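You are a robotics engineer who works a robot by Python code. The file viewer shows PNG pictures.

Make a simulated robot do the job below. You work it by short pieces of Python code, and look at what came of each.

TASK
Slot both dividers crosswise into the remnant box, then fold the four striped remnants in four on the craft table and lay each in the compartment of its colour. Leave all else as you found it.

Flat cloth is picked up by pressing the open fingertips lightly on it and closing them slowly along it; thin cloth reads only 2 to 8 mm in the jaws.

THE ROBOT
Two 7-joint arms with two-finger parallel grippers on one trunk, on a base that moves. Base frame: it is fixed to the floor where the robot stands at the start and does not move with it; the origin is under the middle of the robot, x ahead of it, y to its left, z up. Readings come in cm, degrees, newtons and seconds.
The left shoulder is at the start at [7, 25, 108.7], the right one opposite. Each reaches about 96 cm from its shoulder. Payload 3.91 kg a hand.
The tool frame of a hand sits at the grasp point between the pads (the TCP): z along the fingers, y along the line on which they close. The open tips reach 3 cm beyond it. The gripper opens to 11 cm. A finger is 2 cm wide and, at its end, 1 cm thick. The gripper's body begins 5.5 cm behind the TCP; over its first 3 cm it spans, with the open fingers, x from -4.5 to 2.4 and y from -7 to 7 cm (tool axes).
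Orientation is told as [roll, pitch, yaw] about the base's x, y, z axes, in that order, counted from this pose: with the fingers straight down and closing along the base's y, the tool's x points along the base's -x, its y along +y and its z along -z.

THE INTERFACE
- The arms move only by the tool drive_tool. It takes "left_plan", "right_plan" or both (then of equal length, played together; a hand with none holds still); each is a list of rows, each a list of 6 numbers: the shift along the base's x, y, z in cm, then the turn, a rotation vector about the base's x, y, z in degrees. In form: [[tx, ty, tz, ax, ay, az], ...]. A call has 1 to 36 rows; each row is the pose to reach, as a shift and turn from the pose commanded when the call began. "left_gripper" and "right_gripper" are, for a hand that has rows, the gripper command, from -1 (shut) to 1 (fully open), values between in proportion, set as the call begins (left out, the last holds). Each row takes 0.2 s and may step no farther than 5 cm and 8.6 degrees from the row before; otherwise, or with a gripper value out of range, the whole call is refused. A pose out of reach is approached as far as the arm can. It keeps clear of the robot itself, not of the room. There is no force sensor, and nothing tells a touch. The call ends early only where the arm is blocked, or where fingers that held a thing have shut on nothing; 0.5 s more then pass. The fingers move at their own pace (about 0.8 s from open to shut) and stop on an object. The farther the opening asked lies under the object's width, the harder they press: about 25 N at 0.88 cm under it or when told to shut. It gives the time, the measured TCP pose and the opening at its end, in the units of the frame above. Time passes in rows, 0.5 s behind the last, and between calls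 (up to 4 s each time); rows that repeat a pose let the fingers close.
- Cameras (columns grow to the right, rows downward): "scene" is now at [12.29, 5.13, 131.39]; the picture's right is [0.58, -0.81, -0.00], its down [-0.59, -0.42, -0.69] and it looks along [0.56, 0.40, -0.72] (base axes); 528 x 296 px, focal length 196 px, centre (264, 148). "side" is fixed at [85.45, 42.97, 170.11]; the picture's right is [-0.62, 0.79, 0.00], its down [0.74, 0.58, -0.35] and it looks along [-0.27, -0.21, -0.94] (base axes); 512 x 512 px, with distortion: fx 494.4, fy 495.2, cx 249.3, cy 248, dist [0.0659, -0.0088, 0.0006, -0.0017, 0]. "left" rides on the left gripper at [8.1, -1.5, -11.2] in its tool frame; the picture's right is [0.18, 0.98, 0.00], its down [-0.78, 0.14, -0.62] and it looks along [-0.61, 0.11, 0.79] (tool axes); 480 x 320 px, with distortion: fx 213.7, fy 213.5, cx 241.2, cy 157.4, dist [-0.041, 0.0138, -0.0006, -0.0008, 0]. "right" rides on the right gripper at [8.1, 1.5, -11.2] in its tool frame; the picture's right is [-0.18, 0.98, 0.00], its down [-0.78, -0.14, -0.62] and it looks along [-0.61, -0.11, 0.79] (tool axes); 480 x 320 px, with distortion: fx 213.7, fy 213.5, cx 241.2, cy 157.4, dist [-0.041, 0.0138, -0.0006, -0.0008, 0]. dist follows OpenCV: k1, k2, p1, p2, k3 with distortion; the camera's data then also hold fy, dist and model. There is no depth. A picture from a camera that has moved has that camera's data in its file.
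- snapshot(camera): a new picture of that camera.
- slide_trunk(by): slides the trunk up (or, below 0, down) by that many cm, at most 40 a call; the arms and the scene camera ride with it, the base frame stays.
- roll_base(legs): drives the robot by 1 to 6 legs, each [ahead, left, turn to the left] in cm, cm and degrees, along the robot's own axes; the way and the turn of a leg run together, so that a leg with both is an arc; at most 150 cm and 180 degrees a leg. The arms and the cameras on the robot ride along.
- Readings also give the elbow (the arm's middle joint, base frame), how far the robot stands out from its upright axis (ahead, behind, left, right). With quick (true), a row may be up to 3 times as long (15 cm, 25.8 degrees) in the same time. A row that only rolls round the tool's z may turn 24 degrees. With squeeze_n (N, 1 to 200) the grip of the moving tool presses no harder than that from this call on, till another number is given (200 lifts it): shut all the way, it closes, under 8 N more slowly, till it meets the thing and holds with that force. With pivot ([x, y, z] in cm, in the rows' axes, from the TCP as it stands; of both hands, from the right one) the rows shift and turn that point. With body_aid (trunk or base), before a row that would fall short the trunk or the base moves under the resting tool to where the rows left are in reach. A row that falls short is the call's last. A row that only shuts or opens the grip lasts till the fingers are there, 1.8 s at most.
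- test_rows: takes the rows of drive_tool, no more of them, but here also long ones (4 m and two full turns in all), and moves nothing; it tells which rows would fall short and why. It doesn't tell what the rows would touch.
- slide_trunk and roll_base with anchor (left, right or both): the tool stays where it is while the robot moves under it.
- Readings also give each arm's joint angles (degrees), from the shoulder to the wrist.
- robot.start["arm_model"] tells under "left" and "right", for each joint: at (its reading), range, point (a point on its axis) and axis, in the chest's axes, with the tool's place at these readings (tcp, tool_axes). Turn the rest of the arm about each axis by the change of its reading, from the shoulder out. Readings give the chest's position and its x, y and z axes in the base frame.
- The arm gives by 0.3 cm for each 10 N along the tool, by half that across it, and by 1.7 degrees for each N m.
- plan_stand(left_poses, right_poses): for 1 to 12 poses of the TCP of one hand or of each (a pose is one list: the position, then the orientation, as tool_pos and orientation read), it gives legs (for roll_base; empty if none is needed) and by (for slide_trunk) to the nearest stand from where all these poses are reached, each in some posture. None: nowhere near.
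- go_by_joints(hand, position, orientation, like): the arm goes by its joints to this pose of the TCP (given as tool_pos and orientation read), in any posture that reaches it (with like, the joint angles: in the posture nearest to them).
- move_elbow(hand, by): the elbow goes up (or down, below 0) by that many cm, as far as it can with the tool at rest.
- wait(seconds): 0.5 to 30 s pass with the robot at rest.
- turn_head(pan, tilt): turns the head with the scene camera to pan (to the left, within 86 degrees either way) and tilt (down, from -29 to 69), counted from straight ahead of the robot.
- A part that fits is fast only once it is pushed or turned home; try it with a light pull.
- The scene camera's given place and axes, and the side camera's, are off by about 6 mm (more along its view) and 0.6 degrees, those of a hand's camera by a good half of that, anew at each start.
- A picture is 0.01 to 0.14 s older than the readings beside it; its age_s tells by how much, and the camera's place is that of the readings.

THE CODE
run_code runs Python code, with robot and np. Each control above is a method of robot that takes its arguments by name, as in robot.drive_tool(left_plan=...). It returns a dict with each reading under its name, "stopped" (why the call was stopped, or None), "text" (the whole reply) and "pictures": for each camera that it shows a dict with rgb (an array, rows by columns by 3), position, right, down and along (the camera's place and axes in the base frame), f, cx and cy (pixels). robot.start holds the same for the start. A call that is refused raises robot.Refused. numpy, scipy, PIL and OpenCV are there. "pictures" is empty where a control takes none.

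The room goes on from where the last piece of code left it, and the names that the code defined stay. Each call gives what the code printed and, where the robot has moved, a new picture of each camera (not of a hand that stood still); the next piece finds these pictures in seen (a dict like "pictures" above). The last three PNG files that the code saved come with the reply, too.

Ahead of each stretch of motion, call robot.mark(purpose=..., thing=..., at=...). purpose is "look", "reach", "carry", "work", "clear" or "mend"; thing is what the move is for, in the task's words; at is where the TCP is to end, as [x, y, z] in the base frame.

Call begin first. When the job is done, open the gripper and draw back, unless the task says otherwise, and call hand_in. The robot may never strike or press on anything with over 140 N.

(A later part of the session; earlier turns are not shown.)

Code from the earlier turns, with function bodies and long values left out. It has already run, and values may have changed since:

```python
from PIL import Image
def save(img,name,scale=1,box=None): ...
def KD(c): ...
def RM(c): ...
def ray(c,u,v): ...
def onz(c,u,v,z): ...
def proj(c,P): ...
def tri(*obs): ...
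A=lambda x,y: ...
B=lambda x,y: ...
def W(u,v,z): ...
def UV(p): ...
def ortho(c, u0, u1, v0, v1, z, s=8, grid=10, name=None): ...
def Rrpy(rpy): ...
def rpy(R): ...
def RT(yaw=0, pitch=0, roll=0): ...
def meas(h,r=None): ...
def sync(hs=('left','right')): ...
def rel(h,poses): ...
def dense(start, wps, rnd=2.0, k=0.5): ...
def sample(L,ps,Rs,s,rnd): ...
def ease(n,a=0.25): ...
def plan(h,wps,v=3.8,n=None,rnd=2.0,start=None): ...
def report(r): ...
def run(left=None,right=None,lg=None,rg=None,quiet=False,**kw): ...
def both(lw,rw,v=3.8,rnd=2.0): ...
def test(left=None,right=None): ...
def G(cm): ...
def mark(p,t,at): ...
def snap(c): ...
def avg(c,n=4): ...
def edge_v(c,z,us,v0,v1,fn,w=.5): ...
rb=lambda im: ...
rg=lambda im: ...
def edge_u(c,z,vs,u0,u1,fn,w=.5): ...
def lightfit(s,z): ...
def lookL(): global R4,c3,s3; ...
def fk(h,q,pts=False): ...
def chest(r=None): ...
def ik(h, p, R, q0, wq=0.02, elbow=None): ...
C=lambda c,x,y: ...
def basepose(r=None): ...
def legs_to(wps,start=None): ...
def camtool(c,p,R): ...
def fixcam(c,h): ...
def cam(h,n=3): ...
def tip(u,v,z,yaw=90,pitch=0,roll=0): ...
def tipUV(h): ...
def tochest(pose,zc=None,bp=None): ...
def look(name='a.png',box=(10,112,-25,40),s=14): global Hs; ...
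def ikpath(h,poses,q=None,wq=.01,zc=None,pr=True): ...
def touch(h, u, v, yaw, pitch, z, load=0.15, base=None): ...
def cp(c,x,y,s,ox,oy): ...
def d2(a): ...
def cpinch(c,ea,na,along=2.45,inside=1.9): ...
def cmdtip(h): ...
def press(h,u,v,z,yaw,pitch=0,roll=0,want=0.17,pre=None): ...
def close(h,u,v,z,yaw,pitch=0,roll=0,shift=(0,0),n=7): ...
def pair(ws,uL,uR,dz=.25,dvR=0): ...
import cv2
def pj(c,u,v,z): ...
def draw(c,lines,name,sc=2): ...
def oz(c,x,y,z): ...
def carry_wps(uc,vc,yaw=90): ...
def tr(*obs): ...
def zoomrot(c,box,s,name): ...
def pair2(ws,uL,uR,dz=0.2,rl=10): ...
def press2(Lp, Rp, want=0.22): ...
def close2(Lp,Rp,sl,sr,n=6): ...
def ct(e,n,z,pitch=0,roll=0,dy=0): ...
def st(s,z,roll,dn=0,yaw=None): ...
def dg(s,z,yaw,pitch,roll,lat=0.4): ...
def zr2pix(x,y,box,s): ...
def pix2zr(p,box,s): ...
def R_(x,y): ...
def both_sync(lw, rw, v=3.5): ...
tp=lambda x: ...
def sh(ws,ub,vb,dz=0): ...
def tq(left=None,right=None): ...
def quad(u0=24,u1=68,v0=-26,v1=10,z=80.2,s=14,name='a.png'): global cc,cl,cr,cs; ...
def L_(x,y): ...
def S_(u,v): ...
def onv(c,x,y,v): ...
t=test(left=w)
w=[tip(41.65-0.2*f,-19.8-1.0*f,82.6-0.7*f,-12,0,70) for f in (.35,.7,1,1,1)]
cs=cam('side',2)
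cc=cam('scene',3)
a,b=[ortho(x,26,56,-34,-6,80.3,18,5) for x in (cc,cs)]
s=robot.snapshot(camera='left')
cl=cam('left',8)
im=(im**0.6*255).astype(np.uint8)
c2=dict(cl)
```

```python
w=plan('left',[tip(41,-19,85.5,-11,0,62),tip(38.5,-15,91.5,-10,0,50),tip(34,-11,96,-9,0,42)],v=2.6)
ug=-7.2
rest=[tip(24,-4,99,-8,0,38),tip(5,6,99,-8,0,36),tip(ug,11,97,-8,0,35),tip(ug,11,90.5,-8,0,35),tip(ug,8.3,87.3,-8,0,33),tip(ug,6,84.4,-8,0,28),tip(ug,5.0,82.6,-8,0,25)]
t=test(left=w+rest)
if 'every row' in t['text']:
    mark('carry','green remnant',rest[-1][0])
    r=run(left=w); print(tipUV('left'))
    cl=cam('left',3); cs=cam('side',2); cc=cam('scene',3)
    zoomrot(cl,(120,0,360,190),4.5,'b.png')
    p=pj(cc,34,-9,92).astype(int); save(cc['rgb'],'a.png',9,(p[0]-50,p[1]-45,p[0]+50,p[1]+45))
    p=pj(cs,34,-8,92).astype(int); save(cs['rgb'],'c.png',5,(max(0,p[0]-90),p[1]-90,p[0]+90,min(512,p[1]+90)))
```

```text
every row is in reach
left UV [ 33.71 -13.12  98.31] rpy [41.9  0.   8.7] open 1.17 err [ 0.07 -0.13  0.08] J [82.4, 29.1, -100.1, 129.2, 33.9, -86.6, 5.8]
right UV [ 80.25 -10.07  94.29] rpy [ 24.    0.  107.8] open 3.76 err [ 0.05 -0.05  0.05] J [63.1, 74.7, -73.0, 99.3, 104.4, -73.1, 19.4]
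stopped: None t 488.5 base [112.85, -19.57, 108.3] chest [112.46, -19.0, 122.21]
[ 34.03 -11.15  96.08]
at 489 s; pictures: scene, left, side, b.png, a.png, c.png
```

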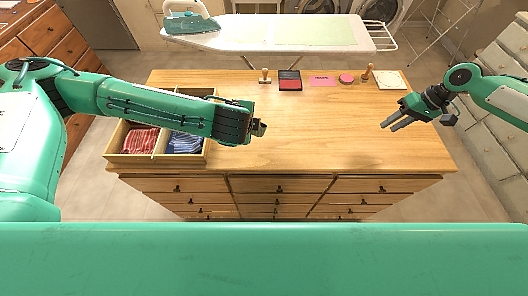

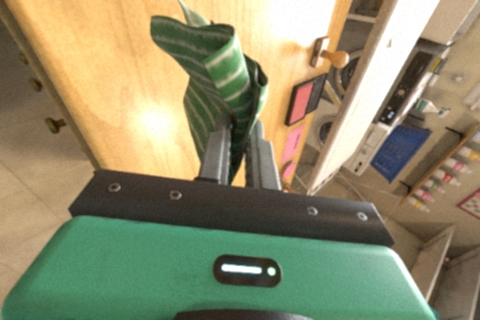

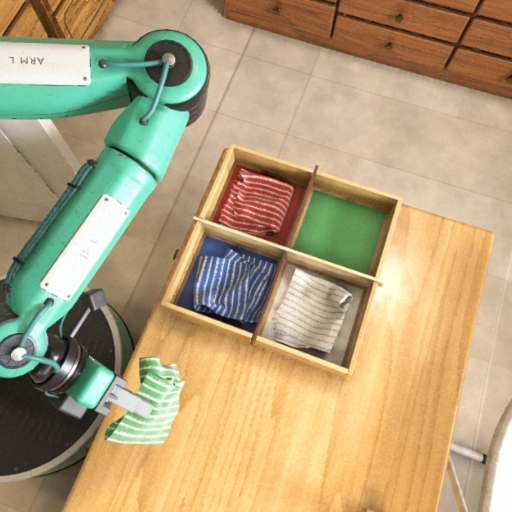

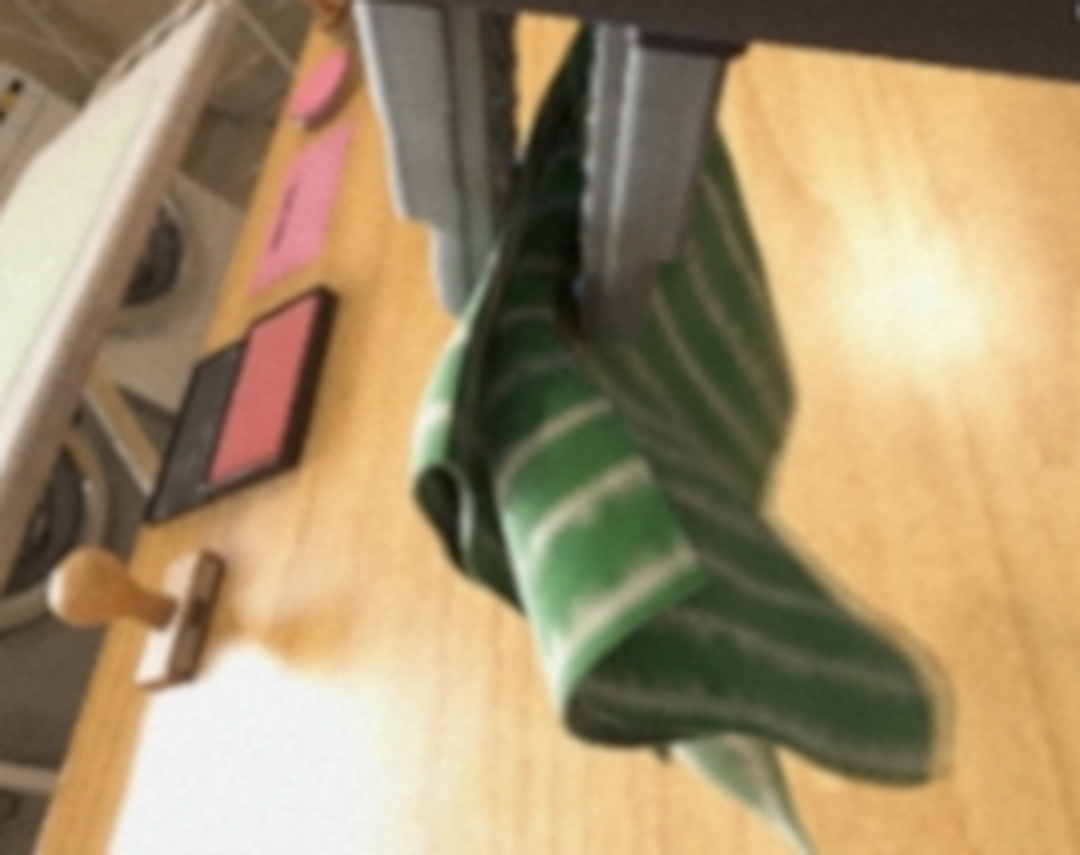

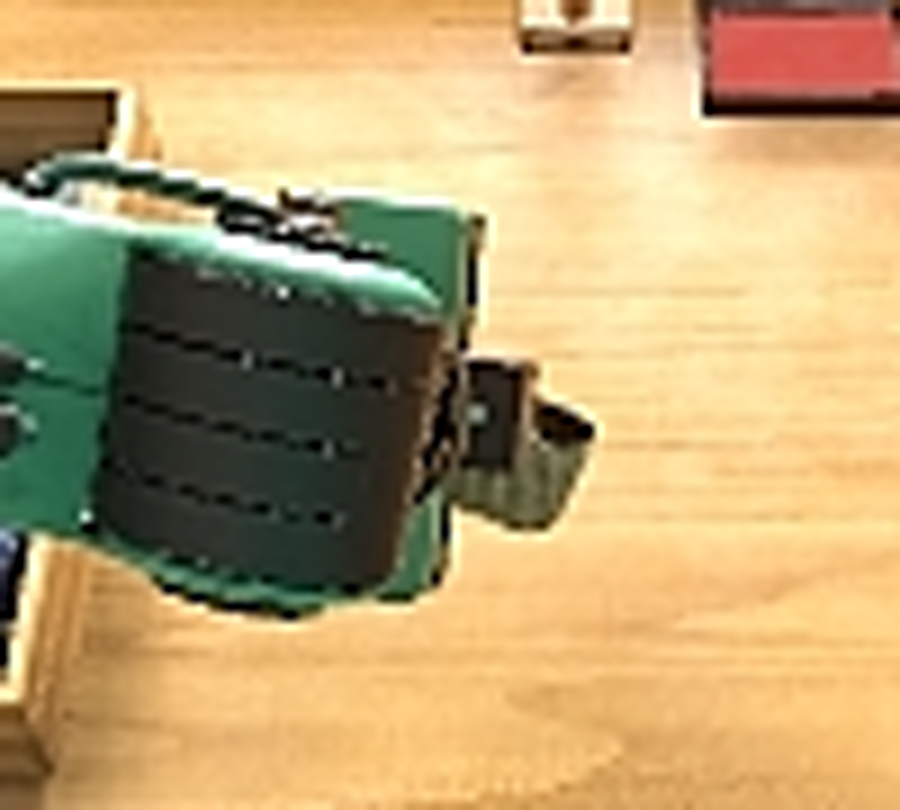

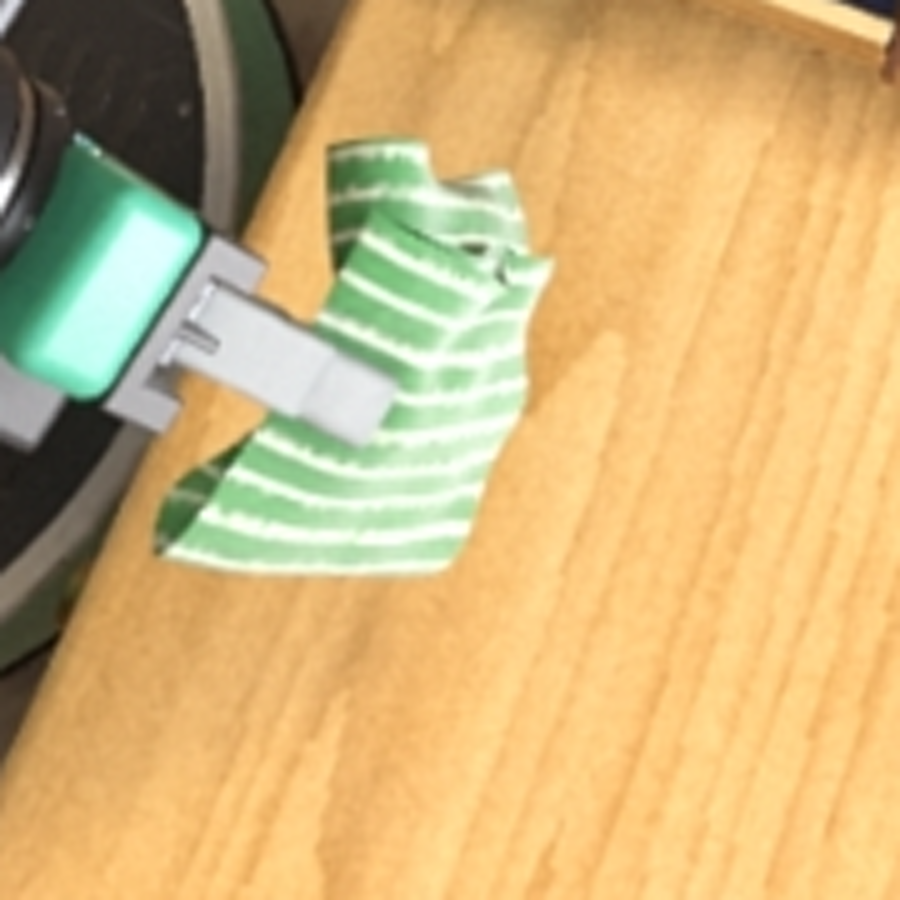

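```python
w=plan('left',[tip(22,-1,98.7,-8,0,38),tip(4,14.5,99,-8,0,36),tip(ug+1,20,96.5,-7,0,35),tip(ug,19.3,92.8,-7,0,35),tip(ug,13.4,90.6,-7,0,35),tip(ug,8.8,87.6,-7,0,33)],v=3.0)
rest=[tip(ug,6,84.4,-7,0,28),tip(ug,4.9,82.6,-7,0,25)]
t=test(left=w+rest); print(len(w))
def lookbox(u0=-22,u1=6,v0=-6,v1=22,z=81):
    global cl,cs,cc
    cl=cam('left',3); cs=cam('side',3); cc=cam('scene',3)
    zoomrot(cl,(60,0,420,220),3.2,'b.png')
    a,b=[ortho(x,u0,u1,v0,v1,z,20,5) for x in (cc,cs)]
    Image.fromarray(np.hstack([a,b]).astype(np.uint8)).save('a.png')
if 'every row' in t['text']:
    r=run(left=w); print(tipUV('left'))
    lookbox()
```

```text
every row is in reach
28
left UV [-7.37  7.14 90.24] rpy [32.9 -0.2 10.8] open 1.17 err [ 0.04 -0.03  0.12] J [78.7, 61.9, -97.8, 85.5, 71.7, -40.9, -64.4]
right UV [ 80.15 -10.04  94.32] rpy [ 23.9   0.  107.8] open 3.76 err [-0.06 -0.06  0.08] J [63.5, 74.7, -73.5, 99.2, 104.5, -72.9, 19.3]
stopped: None t 496.3 base [112.84, -19.57, 108.3] chest [112.32, -19.02, 122.26]
[-7.16  8.75 87.72]
at 496 s; pictures: scene, left, side, b.png, a.png
```

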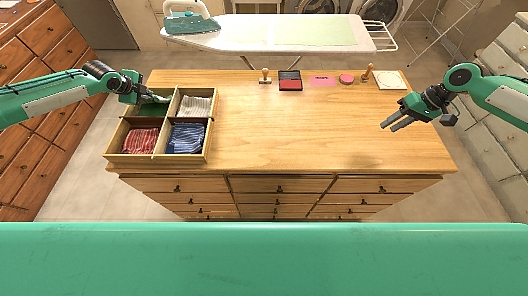

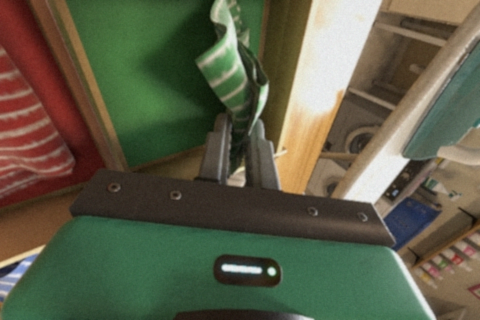

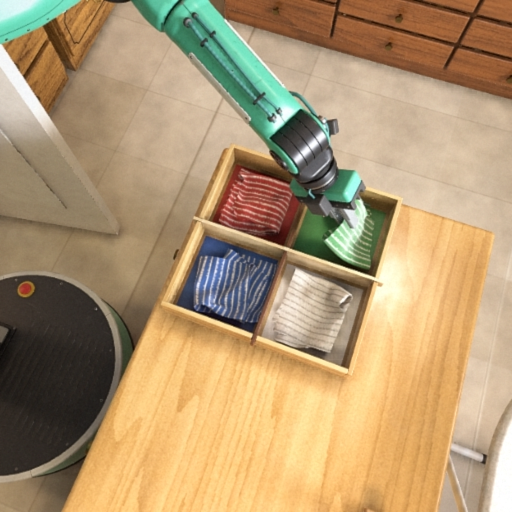

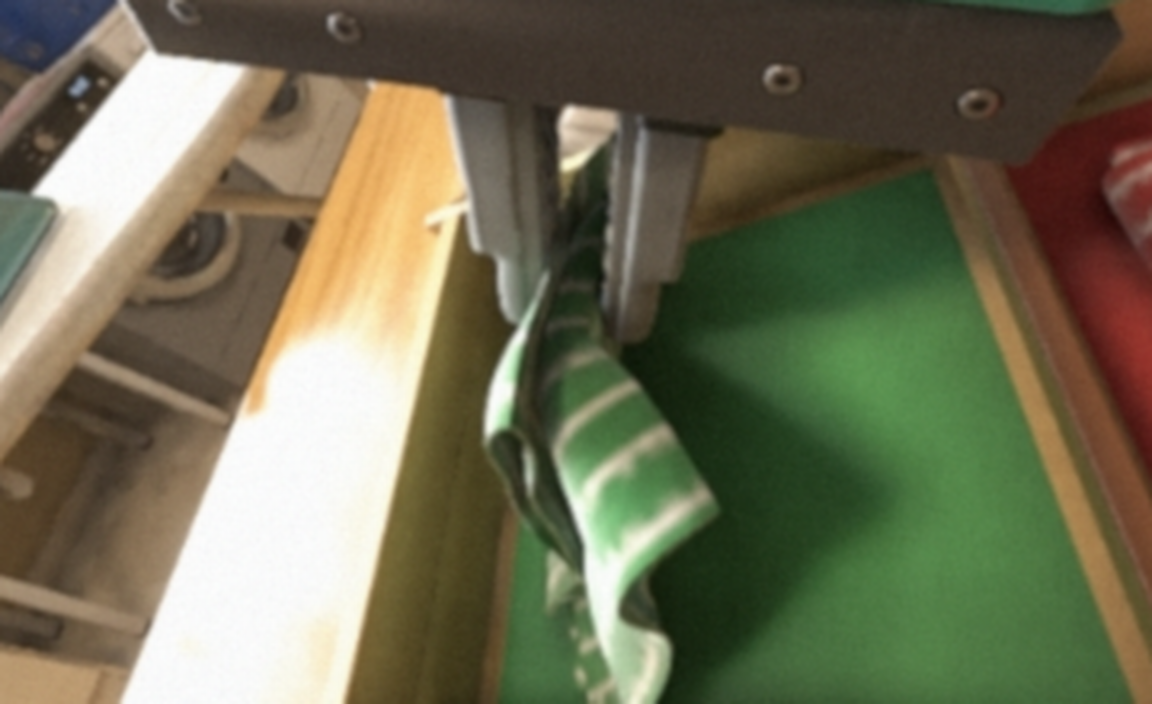

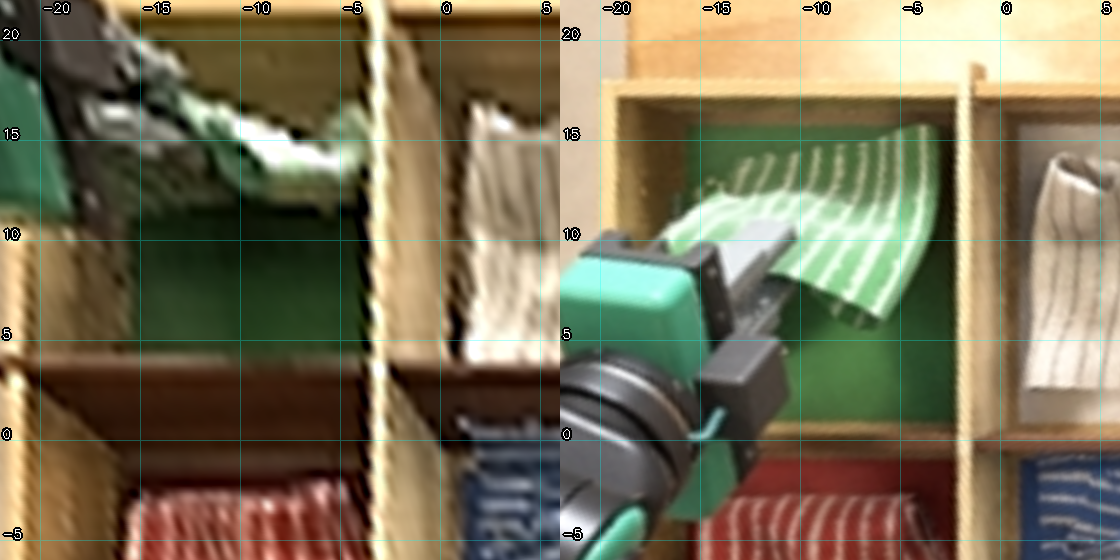

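```python
w=plan('left',[tip(-6.7,6.1,84.5,-6,0,28),tip(-6.3,4.9,82.4,-5,0,23)],v=1.8)
t=test(left=w)
if 'every row' in t['text']:
    r=run(left=w); print(tipUV('left'))
    lookbox()
```

```text
every row is in reach
left UV [-6.42  3.7  85.32] rpy [23.  -0.2 12.8] open 1.1 err [-0.   -0.04  0.16] J [78.3, 60.2, -101.9, 85.8, 74.1, -46.4, -61.9]
right UV [ 80.16 -10.03  94.32] rpy [ 23.9   0.  107.8] open 3.76 err [-0.05 -0.05  0.08] J [63.7, 74.8, -73.4, 99.3, 104.5, -73.2, 19.4]
stopped: None t 497.8 base [112.84, -19.57, 108.3] chest [112.32, -19.01, 122.05]
[-6.3   4.87 82.56]
at 498 s; pictures: scene, left, side, b.png, a.png
```

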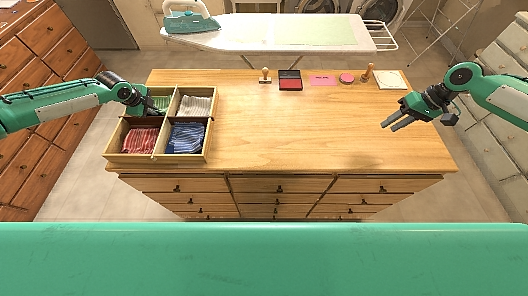

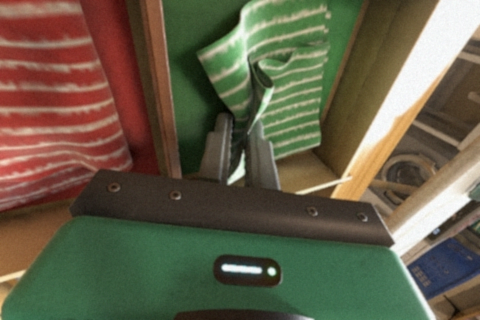

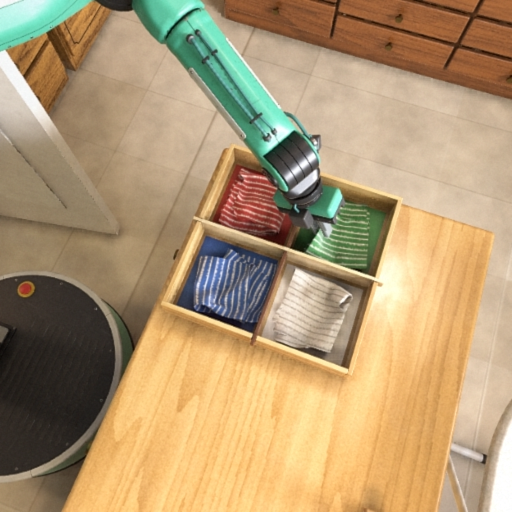

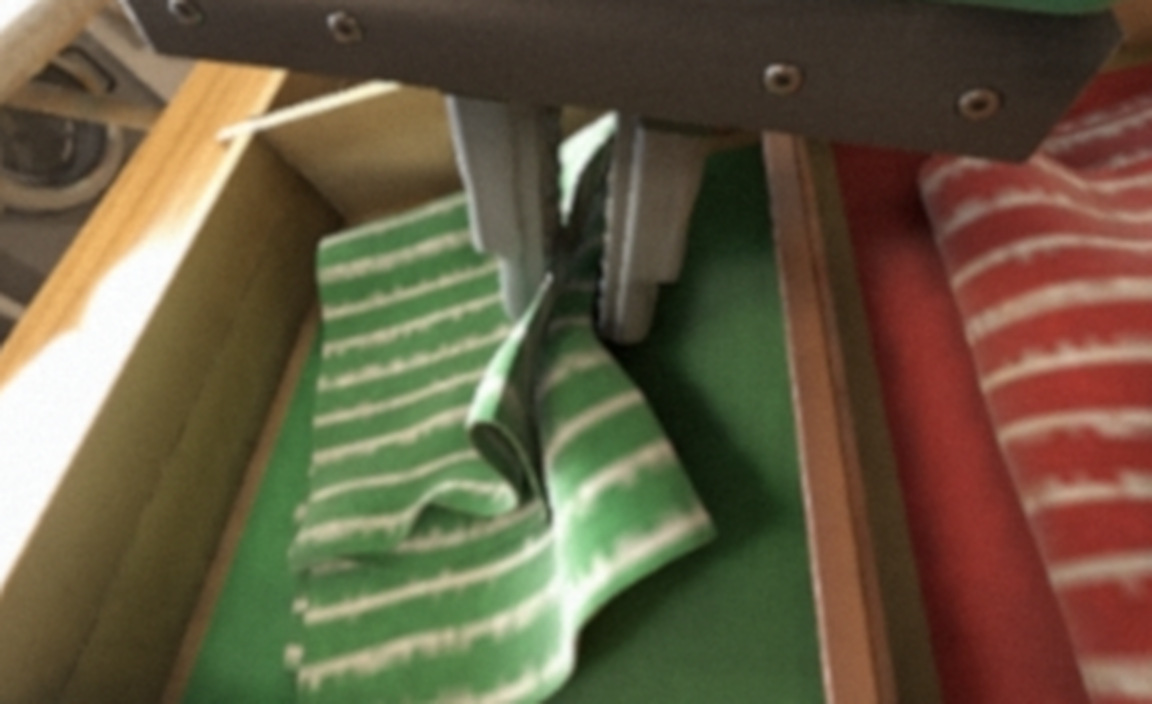

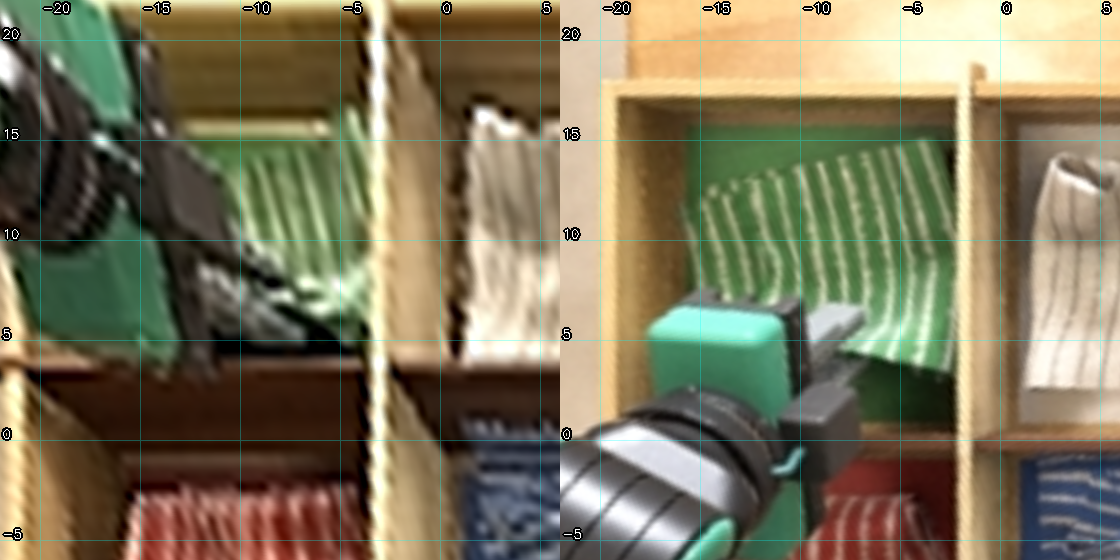

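```python
w=[tip(-6.6,4.9,82.4,-6,0,23),tip(-7.0,4.85,82.35,-7,0,23)]
w2=[tip(-7.0,4.75,82.35,-7,0,23),tip(-7.0,4.6,82.5,-7,0,23)]
w2+=plan('left',[tip(-7.0,3.8,84.5,-7,0,22),tip(-7.0,2.6,88,-7,0,18),tip(-6.5,3,94,-5,0,8)],v=2.2,start=w2[-1])
t=test(left=w+w2)
if 'every row' in t['text']:
    r=run(left=w,quiet=True)
    mark('clear','green remnant',w2[-1][0])
    r=run(left=w2,lg=G(2.8)); print(tipUV('left'))
    lookbox()
```

```text
every row is in reach
left UV [-6.52  2.57 96.99] rpy [ 8.  -0.3 12.6] open 2.77 err [ 0.02 -0.01  0.02] J [90.0, 59.5, -98.9, 84.8, 88.3, -73.3, -69.6]
right UV [ 80.17 -10.05  94.32] rpy [ 23.9   0.  107.8] open 3.76 err [-0.04 -0.06  0.08] J [63.7, 74.8, -73.4, 99.3, 104.5, -73.2, 19.4]
stopped: None t 501.4 base [112.84, -19.57, 108.3] chest [112.32, -19.01, 122.03]
[-6.46  2.98 94.02]
at 501 s; pictures: scene, left, side, b.png, a.png
```

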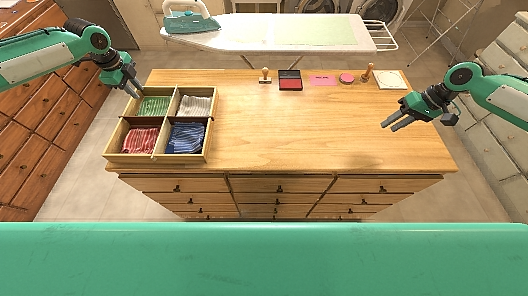

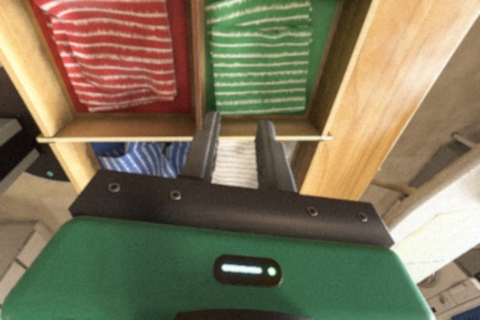

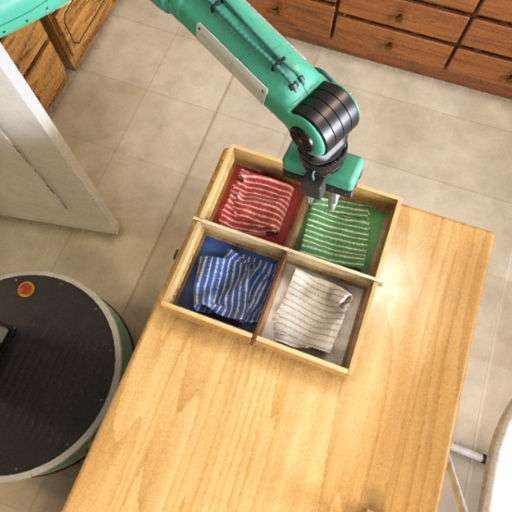

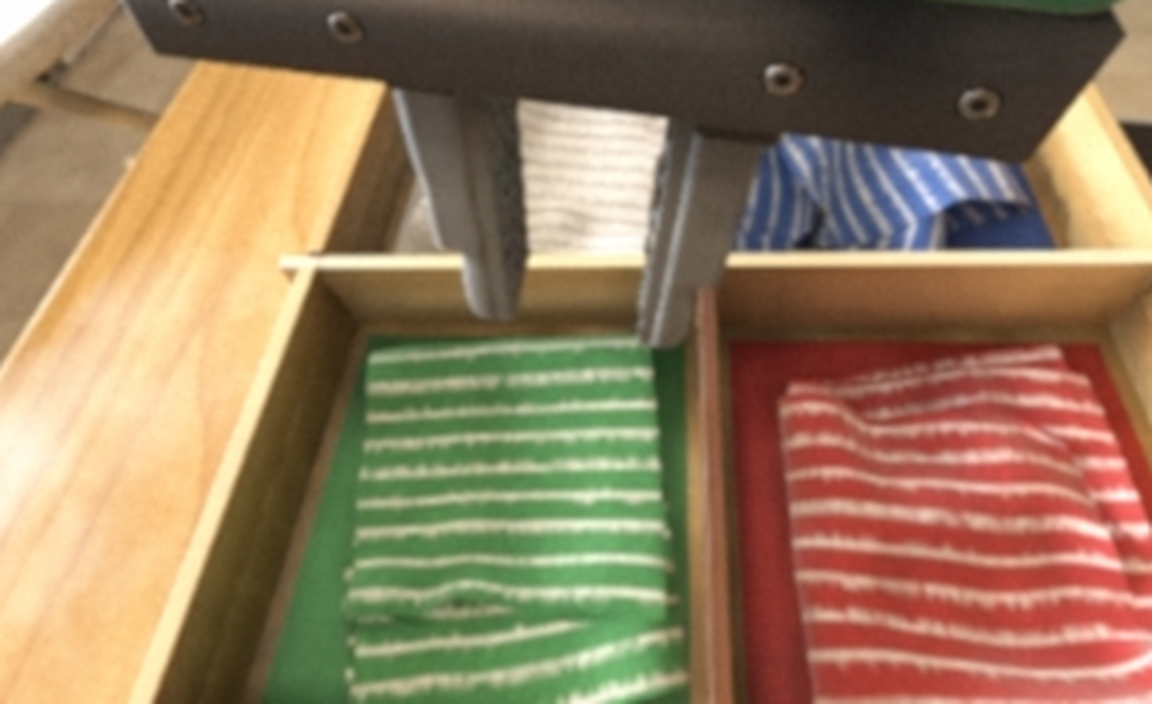

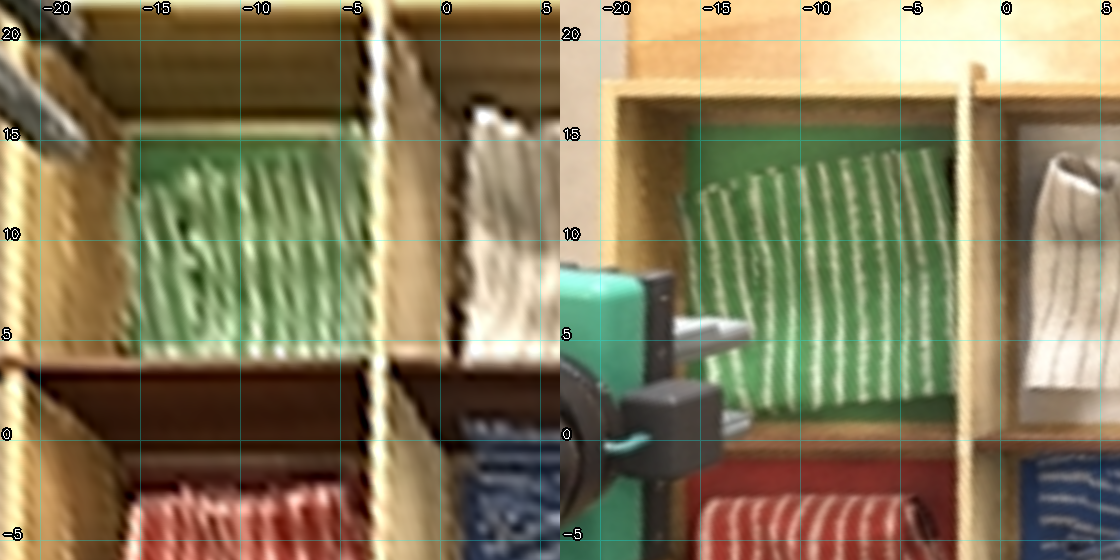

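```python
cl=cam('left',8); cs=cam('side',8)
a=ortho(cl,-19,3,-2,18,81.2,40,2)
b=ortho(cs,-19,3,-2,18,81.2,40,2)
def enh(im): 
    x=im.astype(np.float32); bl=cv2.GaussianBlur(x,(0,0),8); return np.clip(x+0.8*(x-bl),0,255).astype(np.uint8)
Image.fromarray(enh(a)).save('a.png'); Image.fromarray(enh(b)).save('b.png')
zoomrot(cl,(190,0,340,130),7,'c.png')
```

```text
at 501 s; pictures: a.png, b.png, c.png
```

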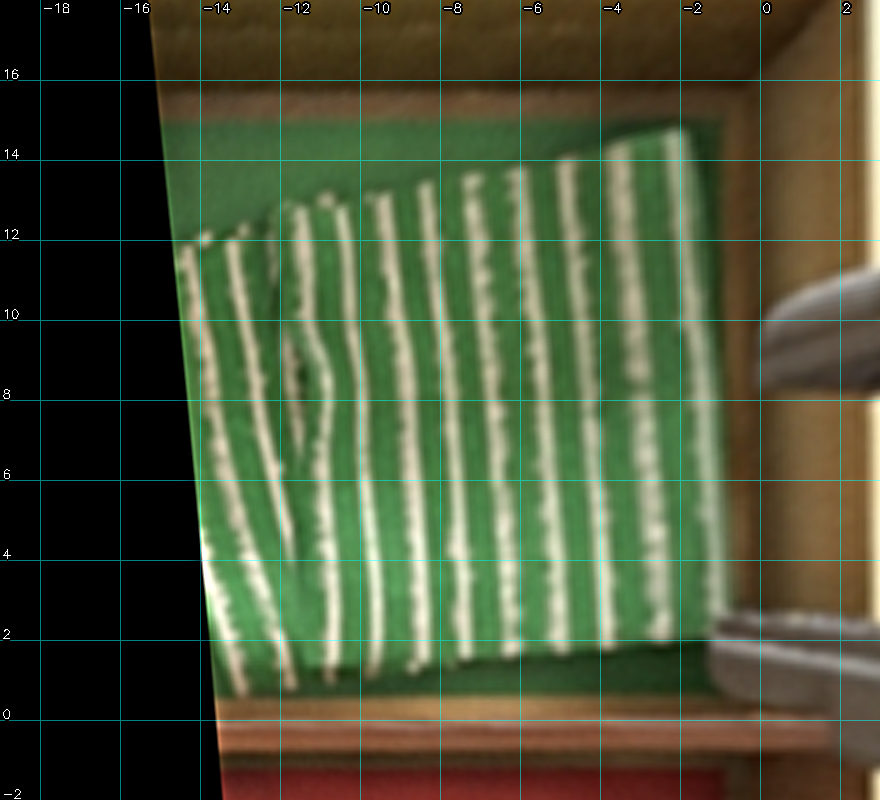

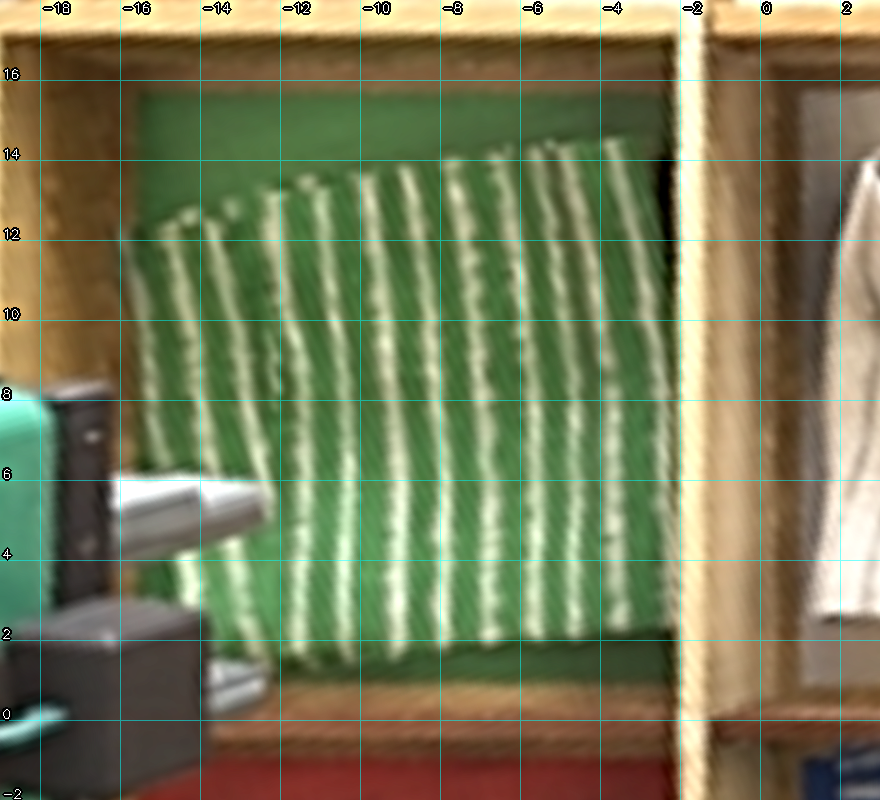

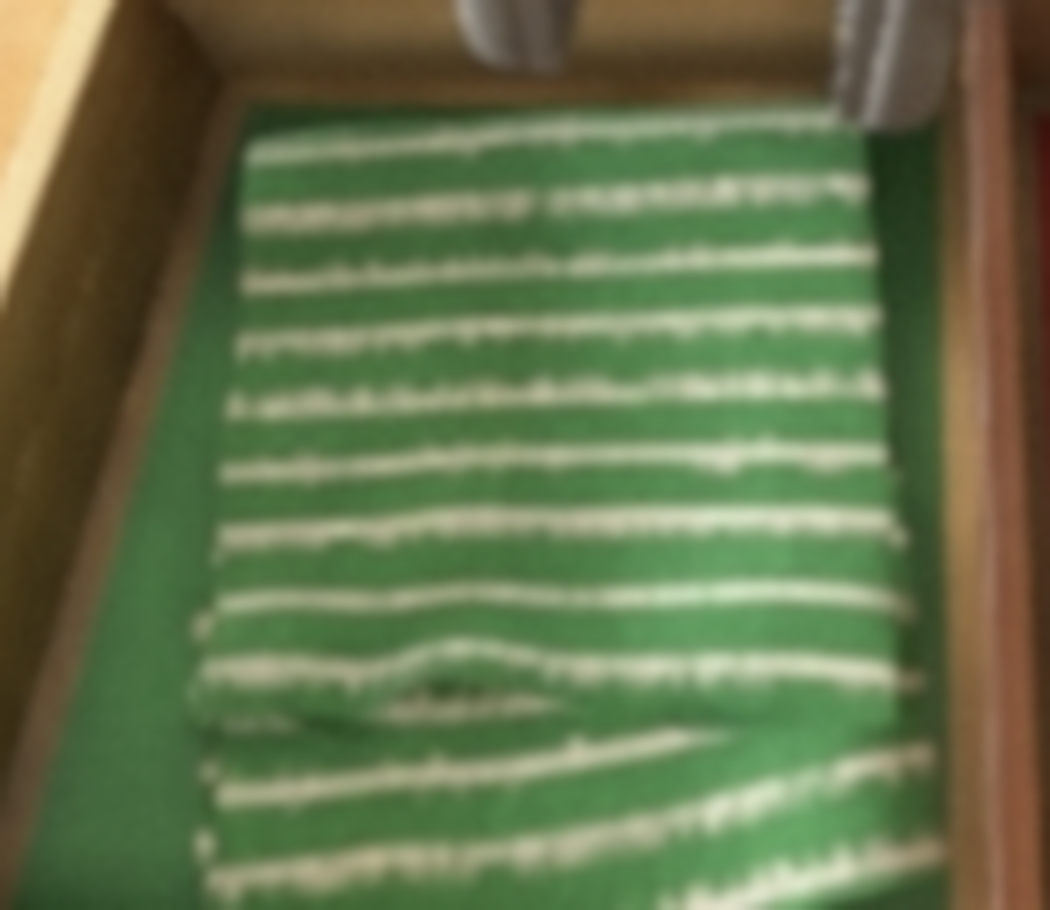

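```python
cs=cam('side',10); cc=cam('scene',10)
Image.fromarray(enh(ortho(cs,-22,22,-22,22,81.2,24,0))).save('a.png')
Image.fromarray(enh(ortho(cs,-2,20,-20,2,81.5,44,2))).save('b.png')
save(cc['rgb'],'c.png',9,(95,78,225,172))
```

```text
at 501 s; pictures: a.png, b.png, c.png
```

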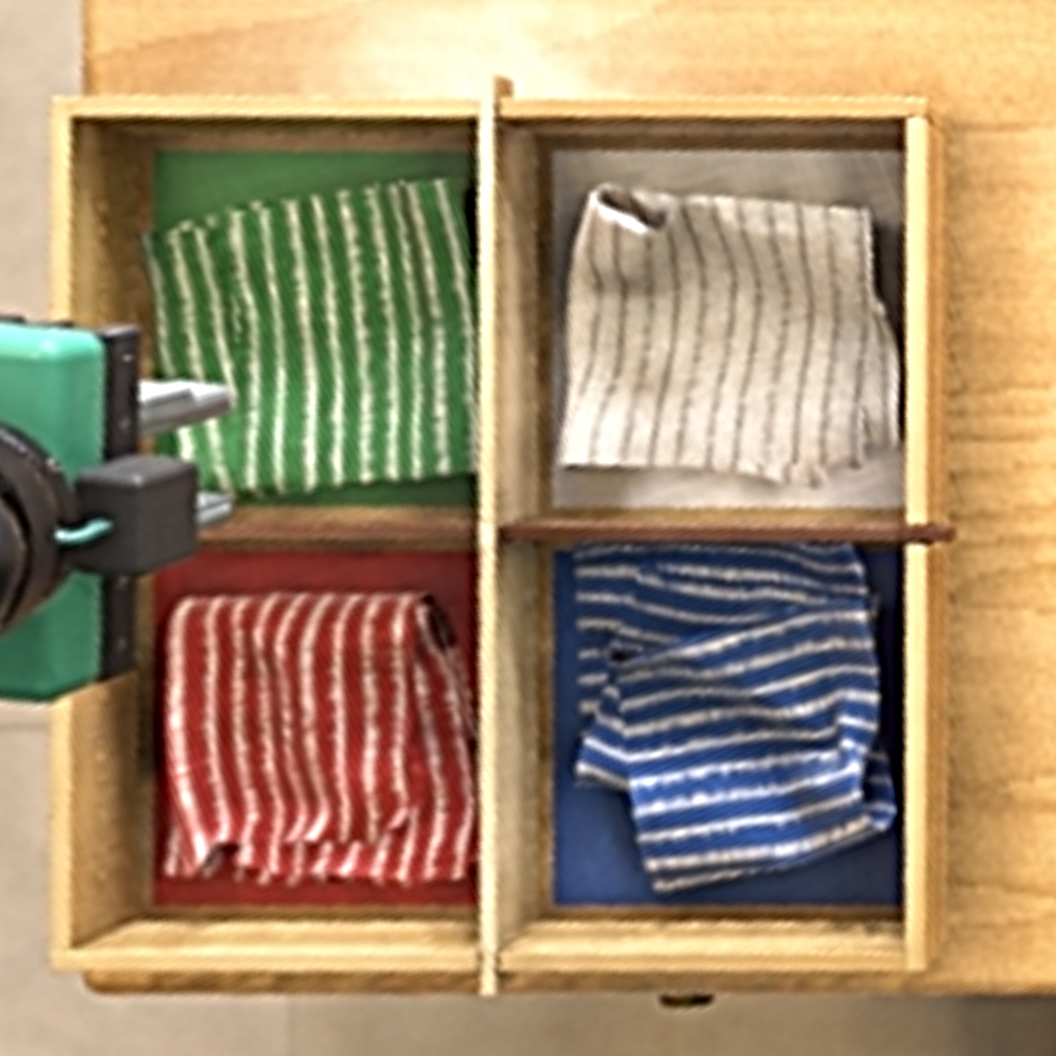

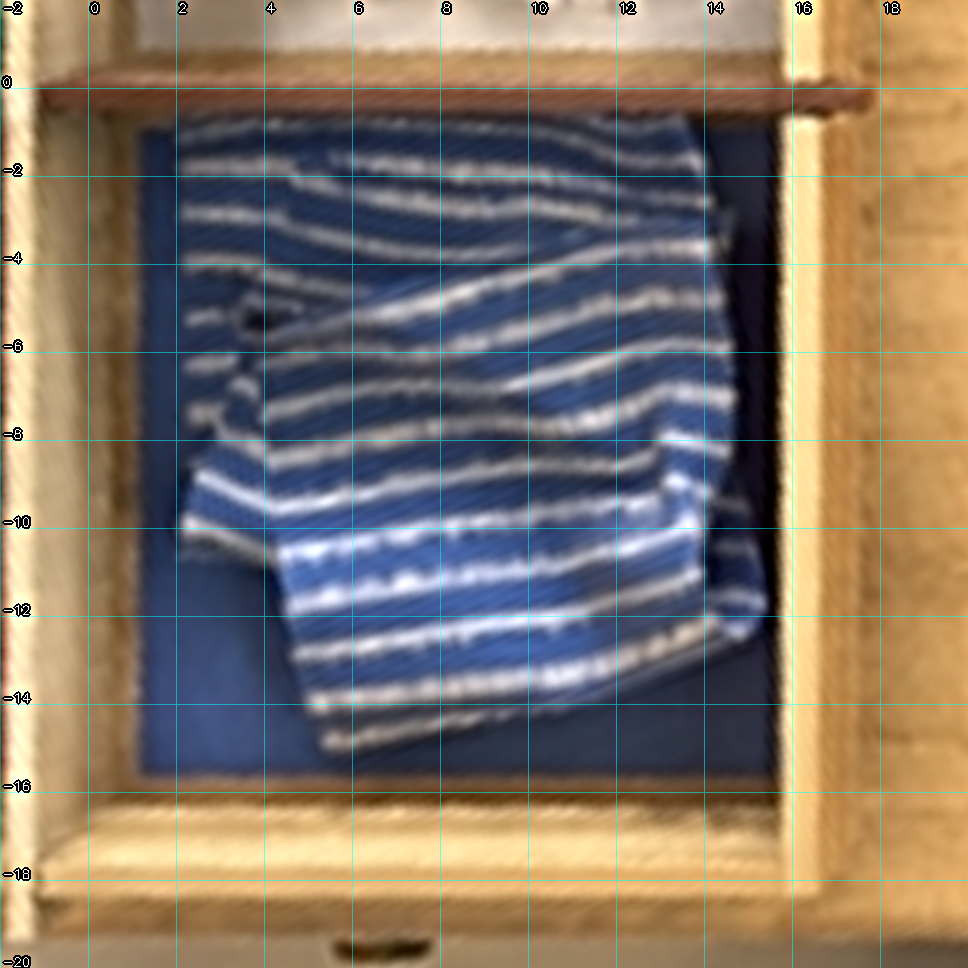

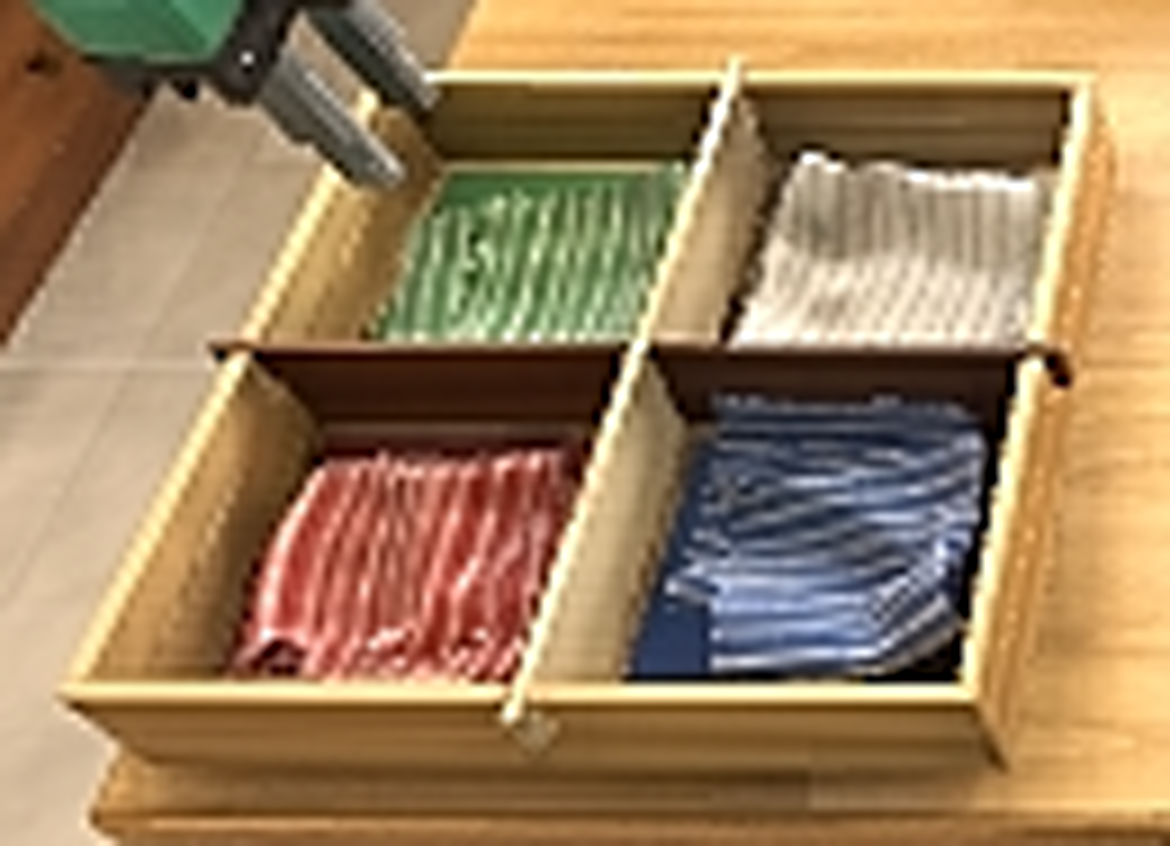

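```python
mark('mend','blue remnant',W(7,-6.8,84))
w=plan('left',[tip(0,-1,93.5,45,-2,3),tip(6.8,-6.8,88,101,-6,0)],v=3.4)
t=test(left=w+[tip(7,-6.8,80.7,102,-8,0)])
if 'every row' in t['text']:
    r=run(left=w,lg=G(3.4)); print(tipUV('left'))
    cl=cam('left',6)
    Image.fromarray(enh(ortho(cl,-2,20,-20,2,81.5,44,2))).save('a.png')
    zoomrot(cl,(100,0,340,160),5,'b.png')
```

```text
every row is in reach
left UV [ 6.92 -7.19 90.98] rpy [  0.   -6.  118.8] open 3.39 err [ 0.09 -0.06 -0.  ] J [84.9, 57.2, -101.7, 107.9, 76.5, -72.8, 64.2]
right UV [ 80.19 -10.04  94.31] rpy [ 23.9   0.  107.8] open 3.76 err [-0.02 -0.05  0.07] J [65.1, 74.9, -74.9, 99.3, 104.9, -73.0, 19.4]
stopped: None t 505.8 base [112.84, -19.57, 108.3] chest [112.38, -19.02, 121.91]
[ 6.86 -6.88 88.  ]
at 506 s; pictures: scene, left, side, a.png, b.png
```

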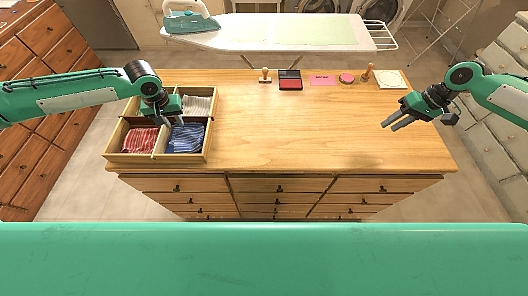

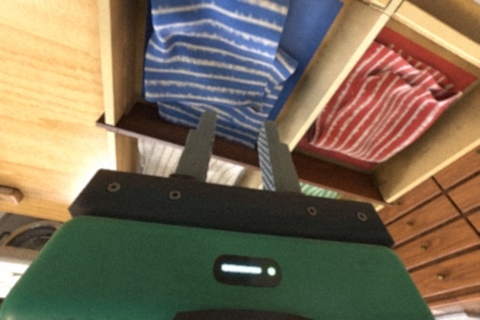

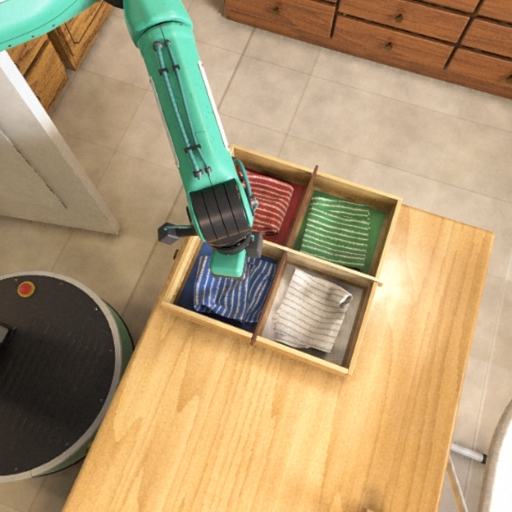

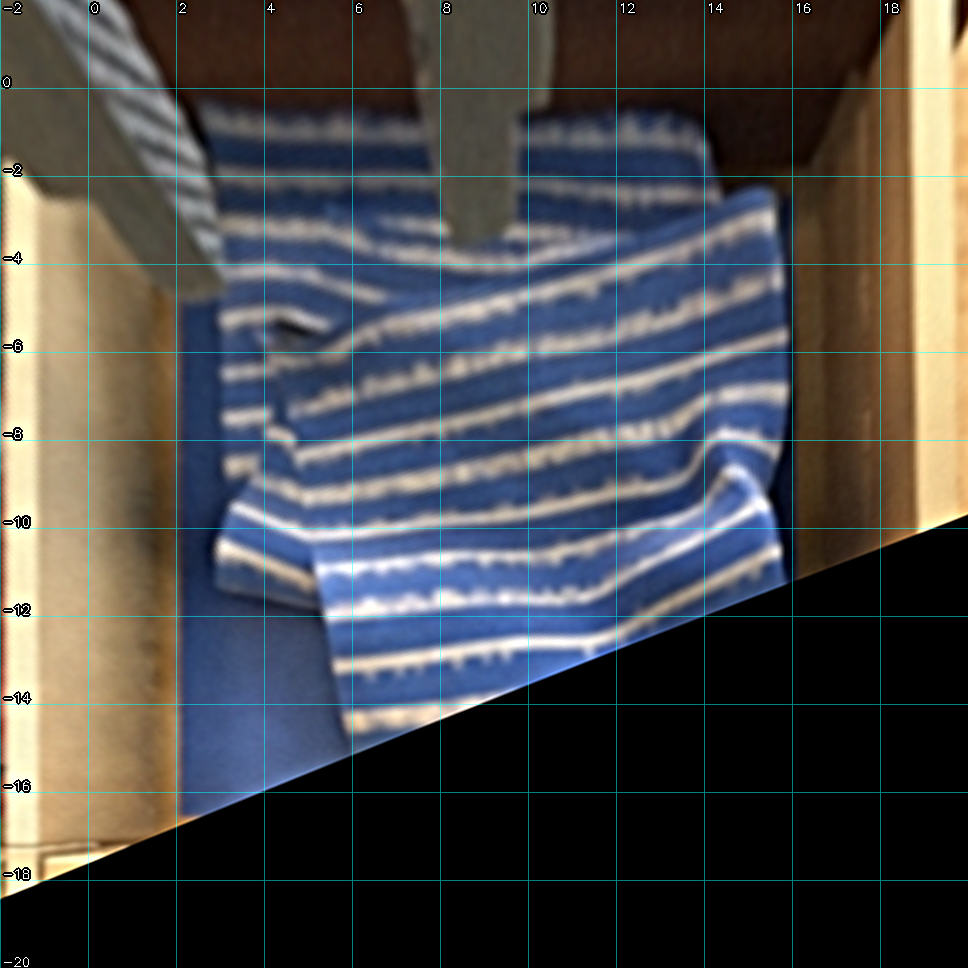

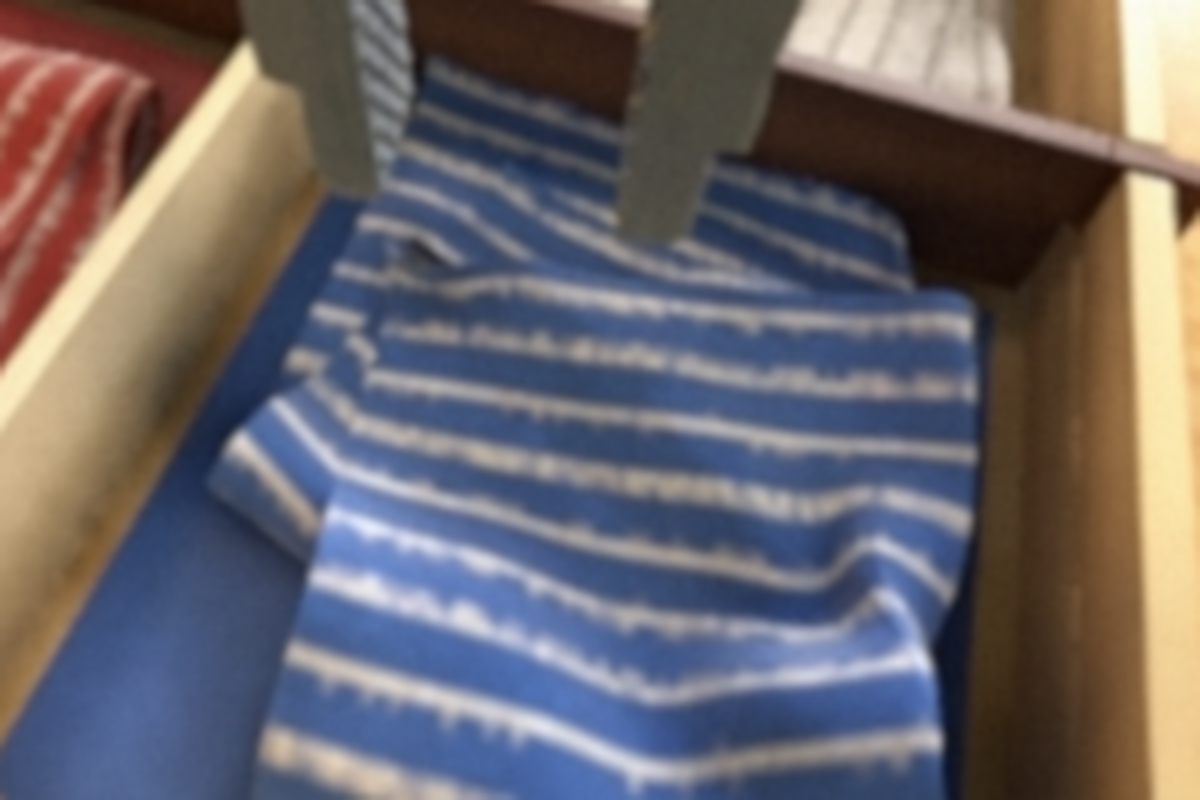

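```python
z=press('left',7.5,-6.8,80.95,103,-12,0,want=0.16)
cl=cam('left',3); zoomrot(cl,(120,20,360,180),4,'a.png')
```

```text
left give 0.20 tip [ 7.53 -6.85 80.98] cmd z 80.82
at 508 s; pictures: scene, left, side, a.png
```

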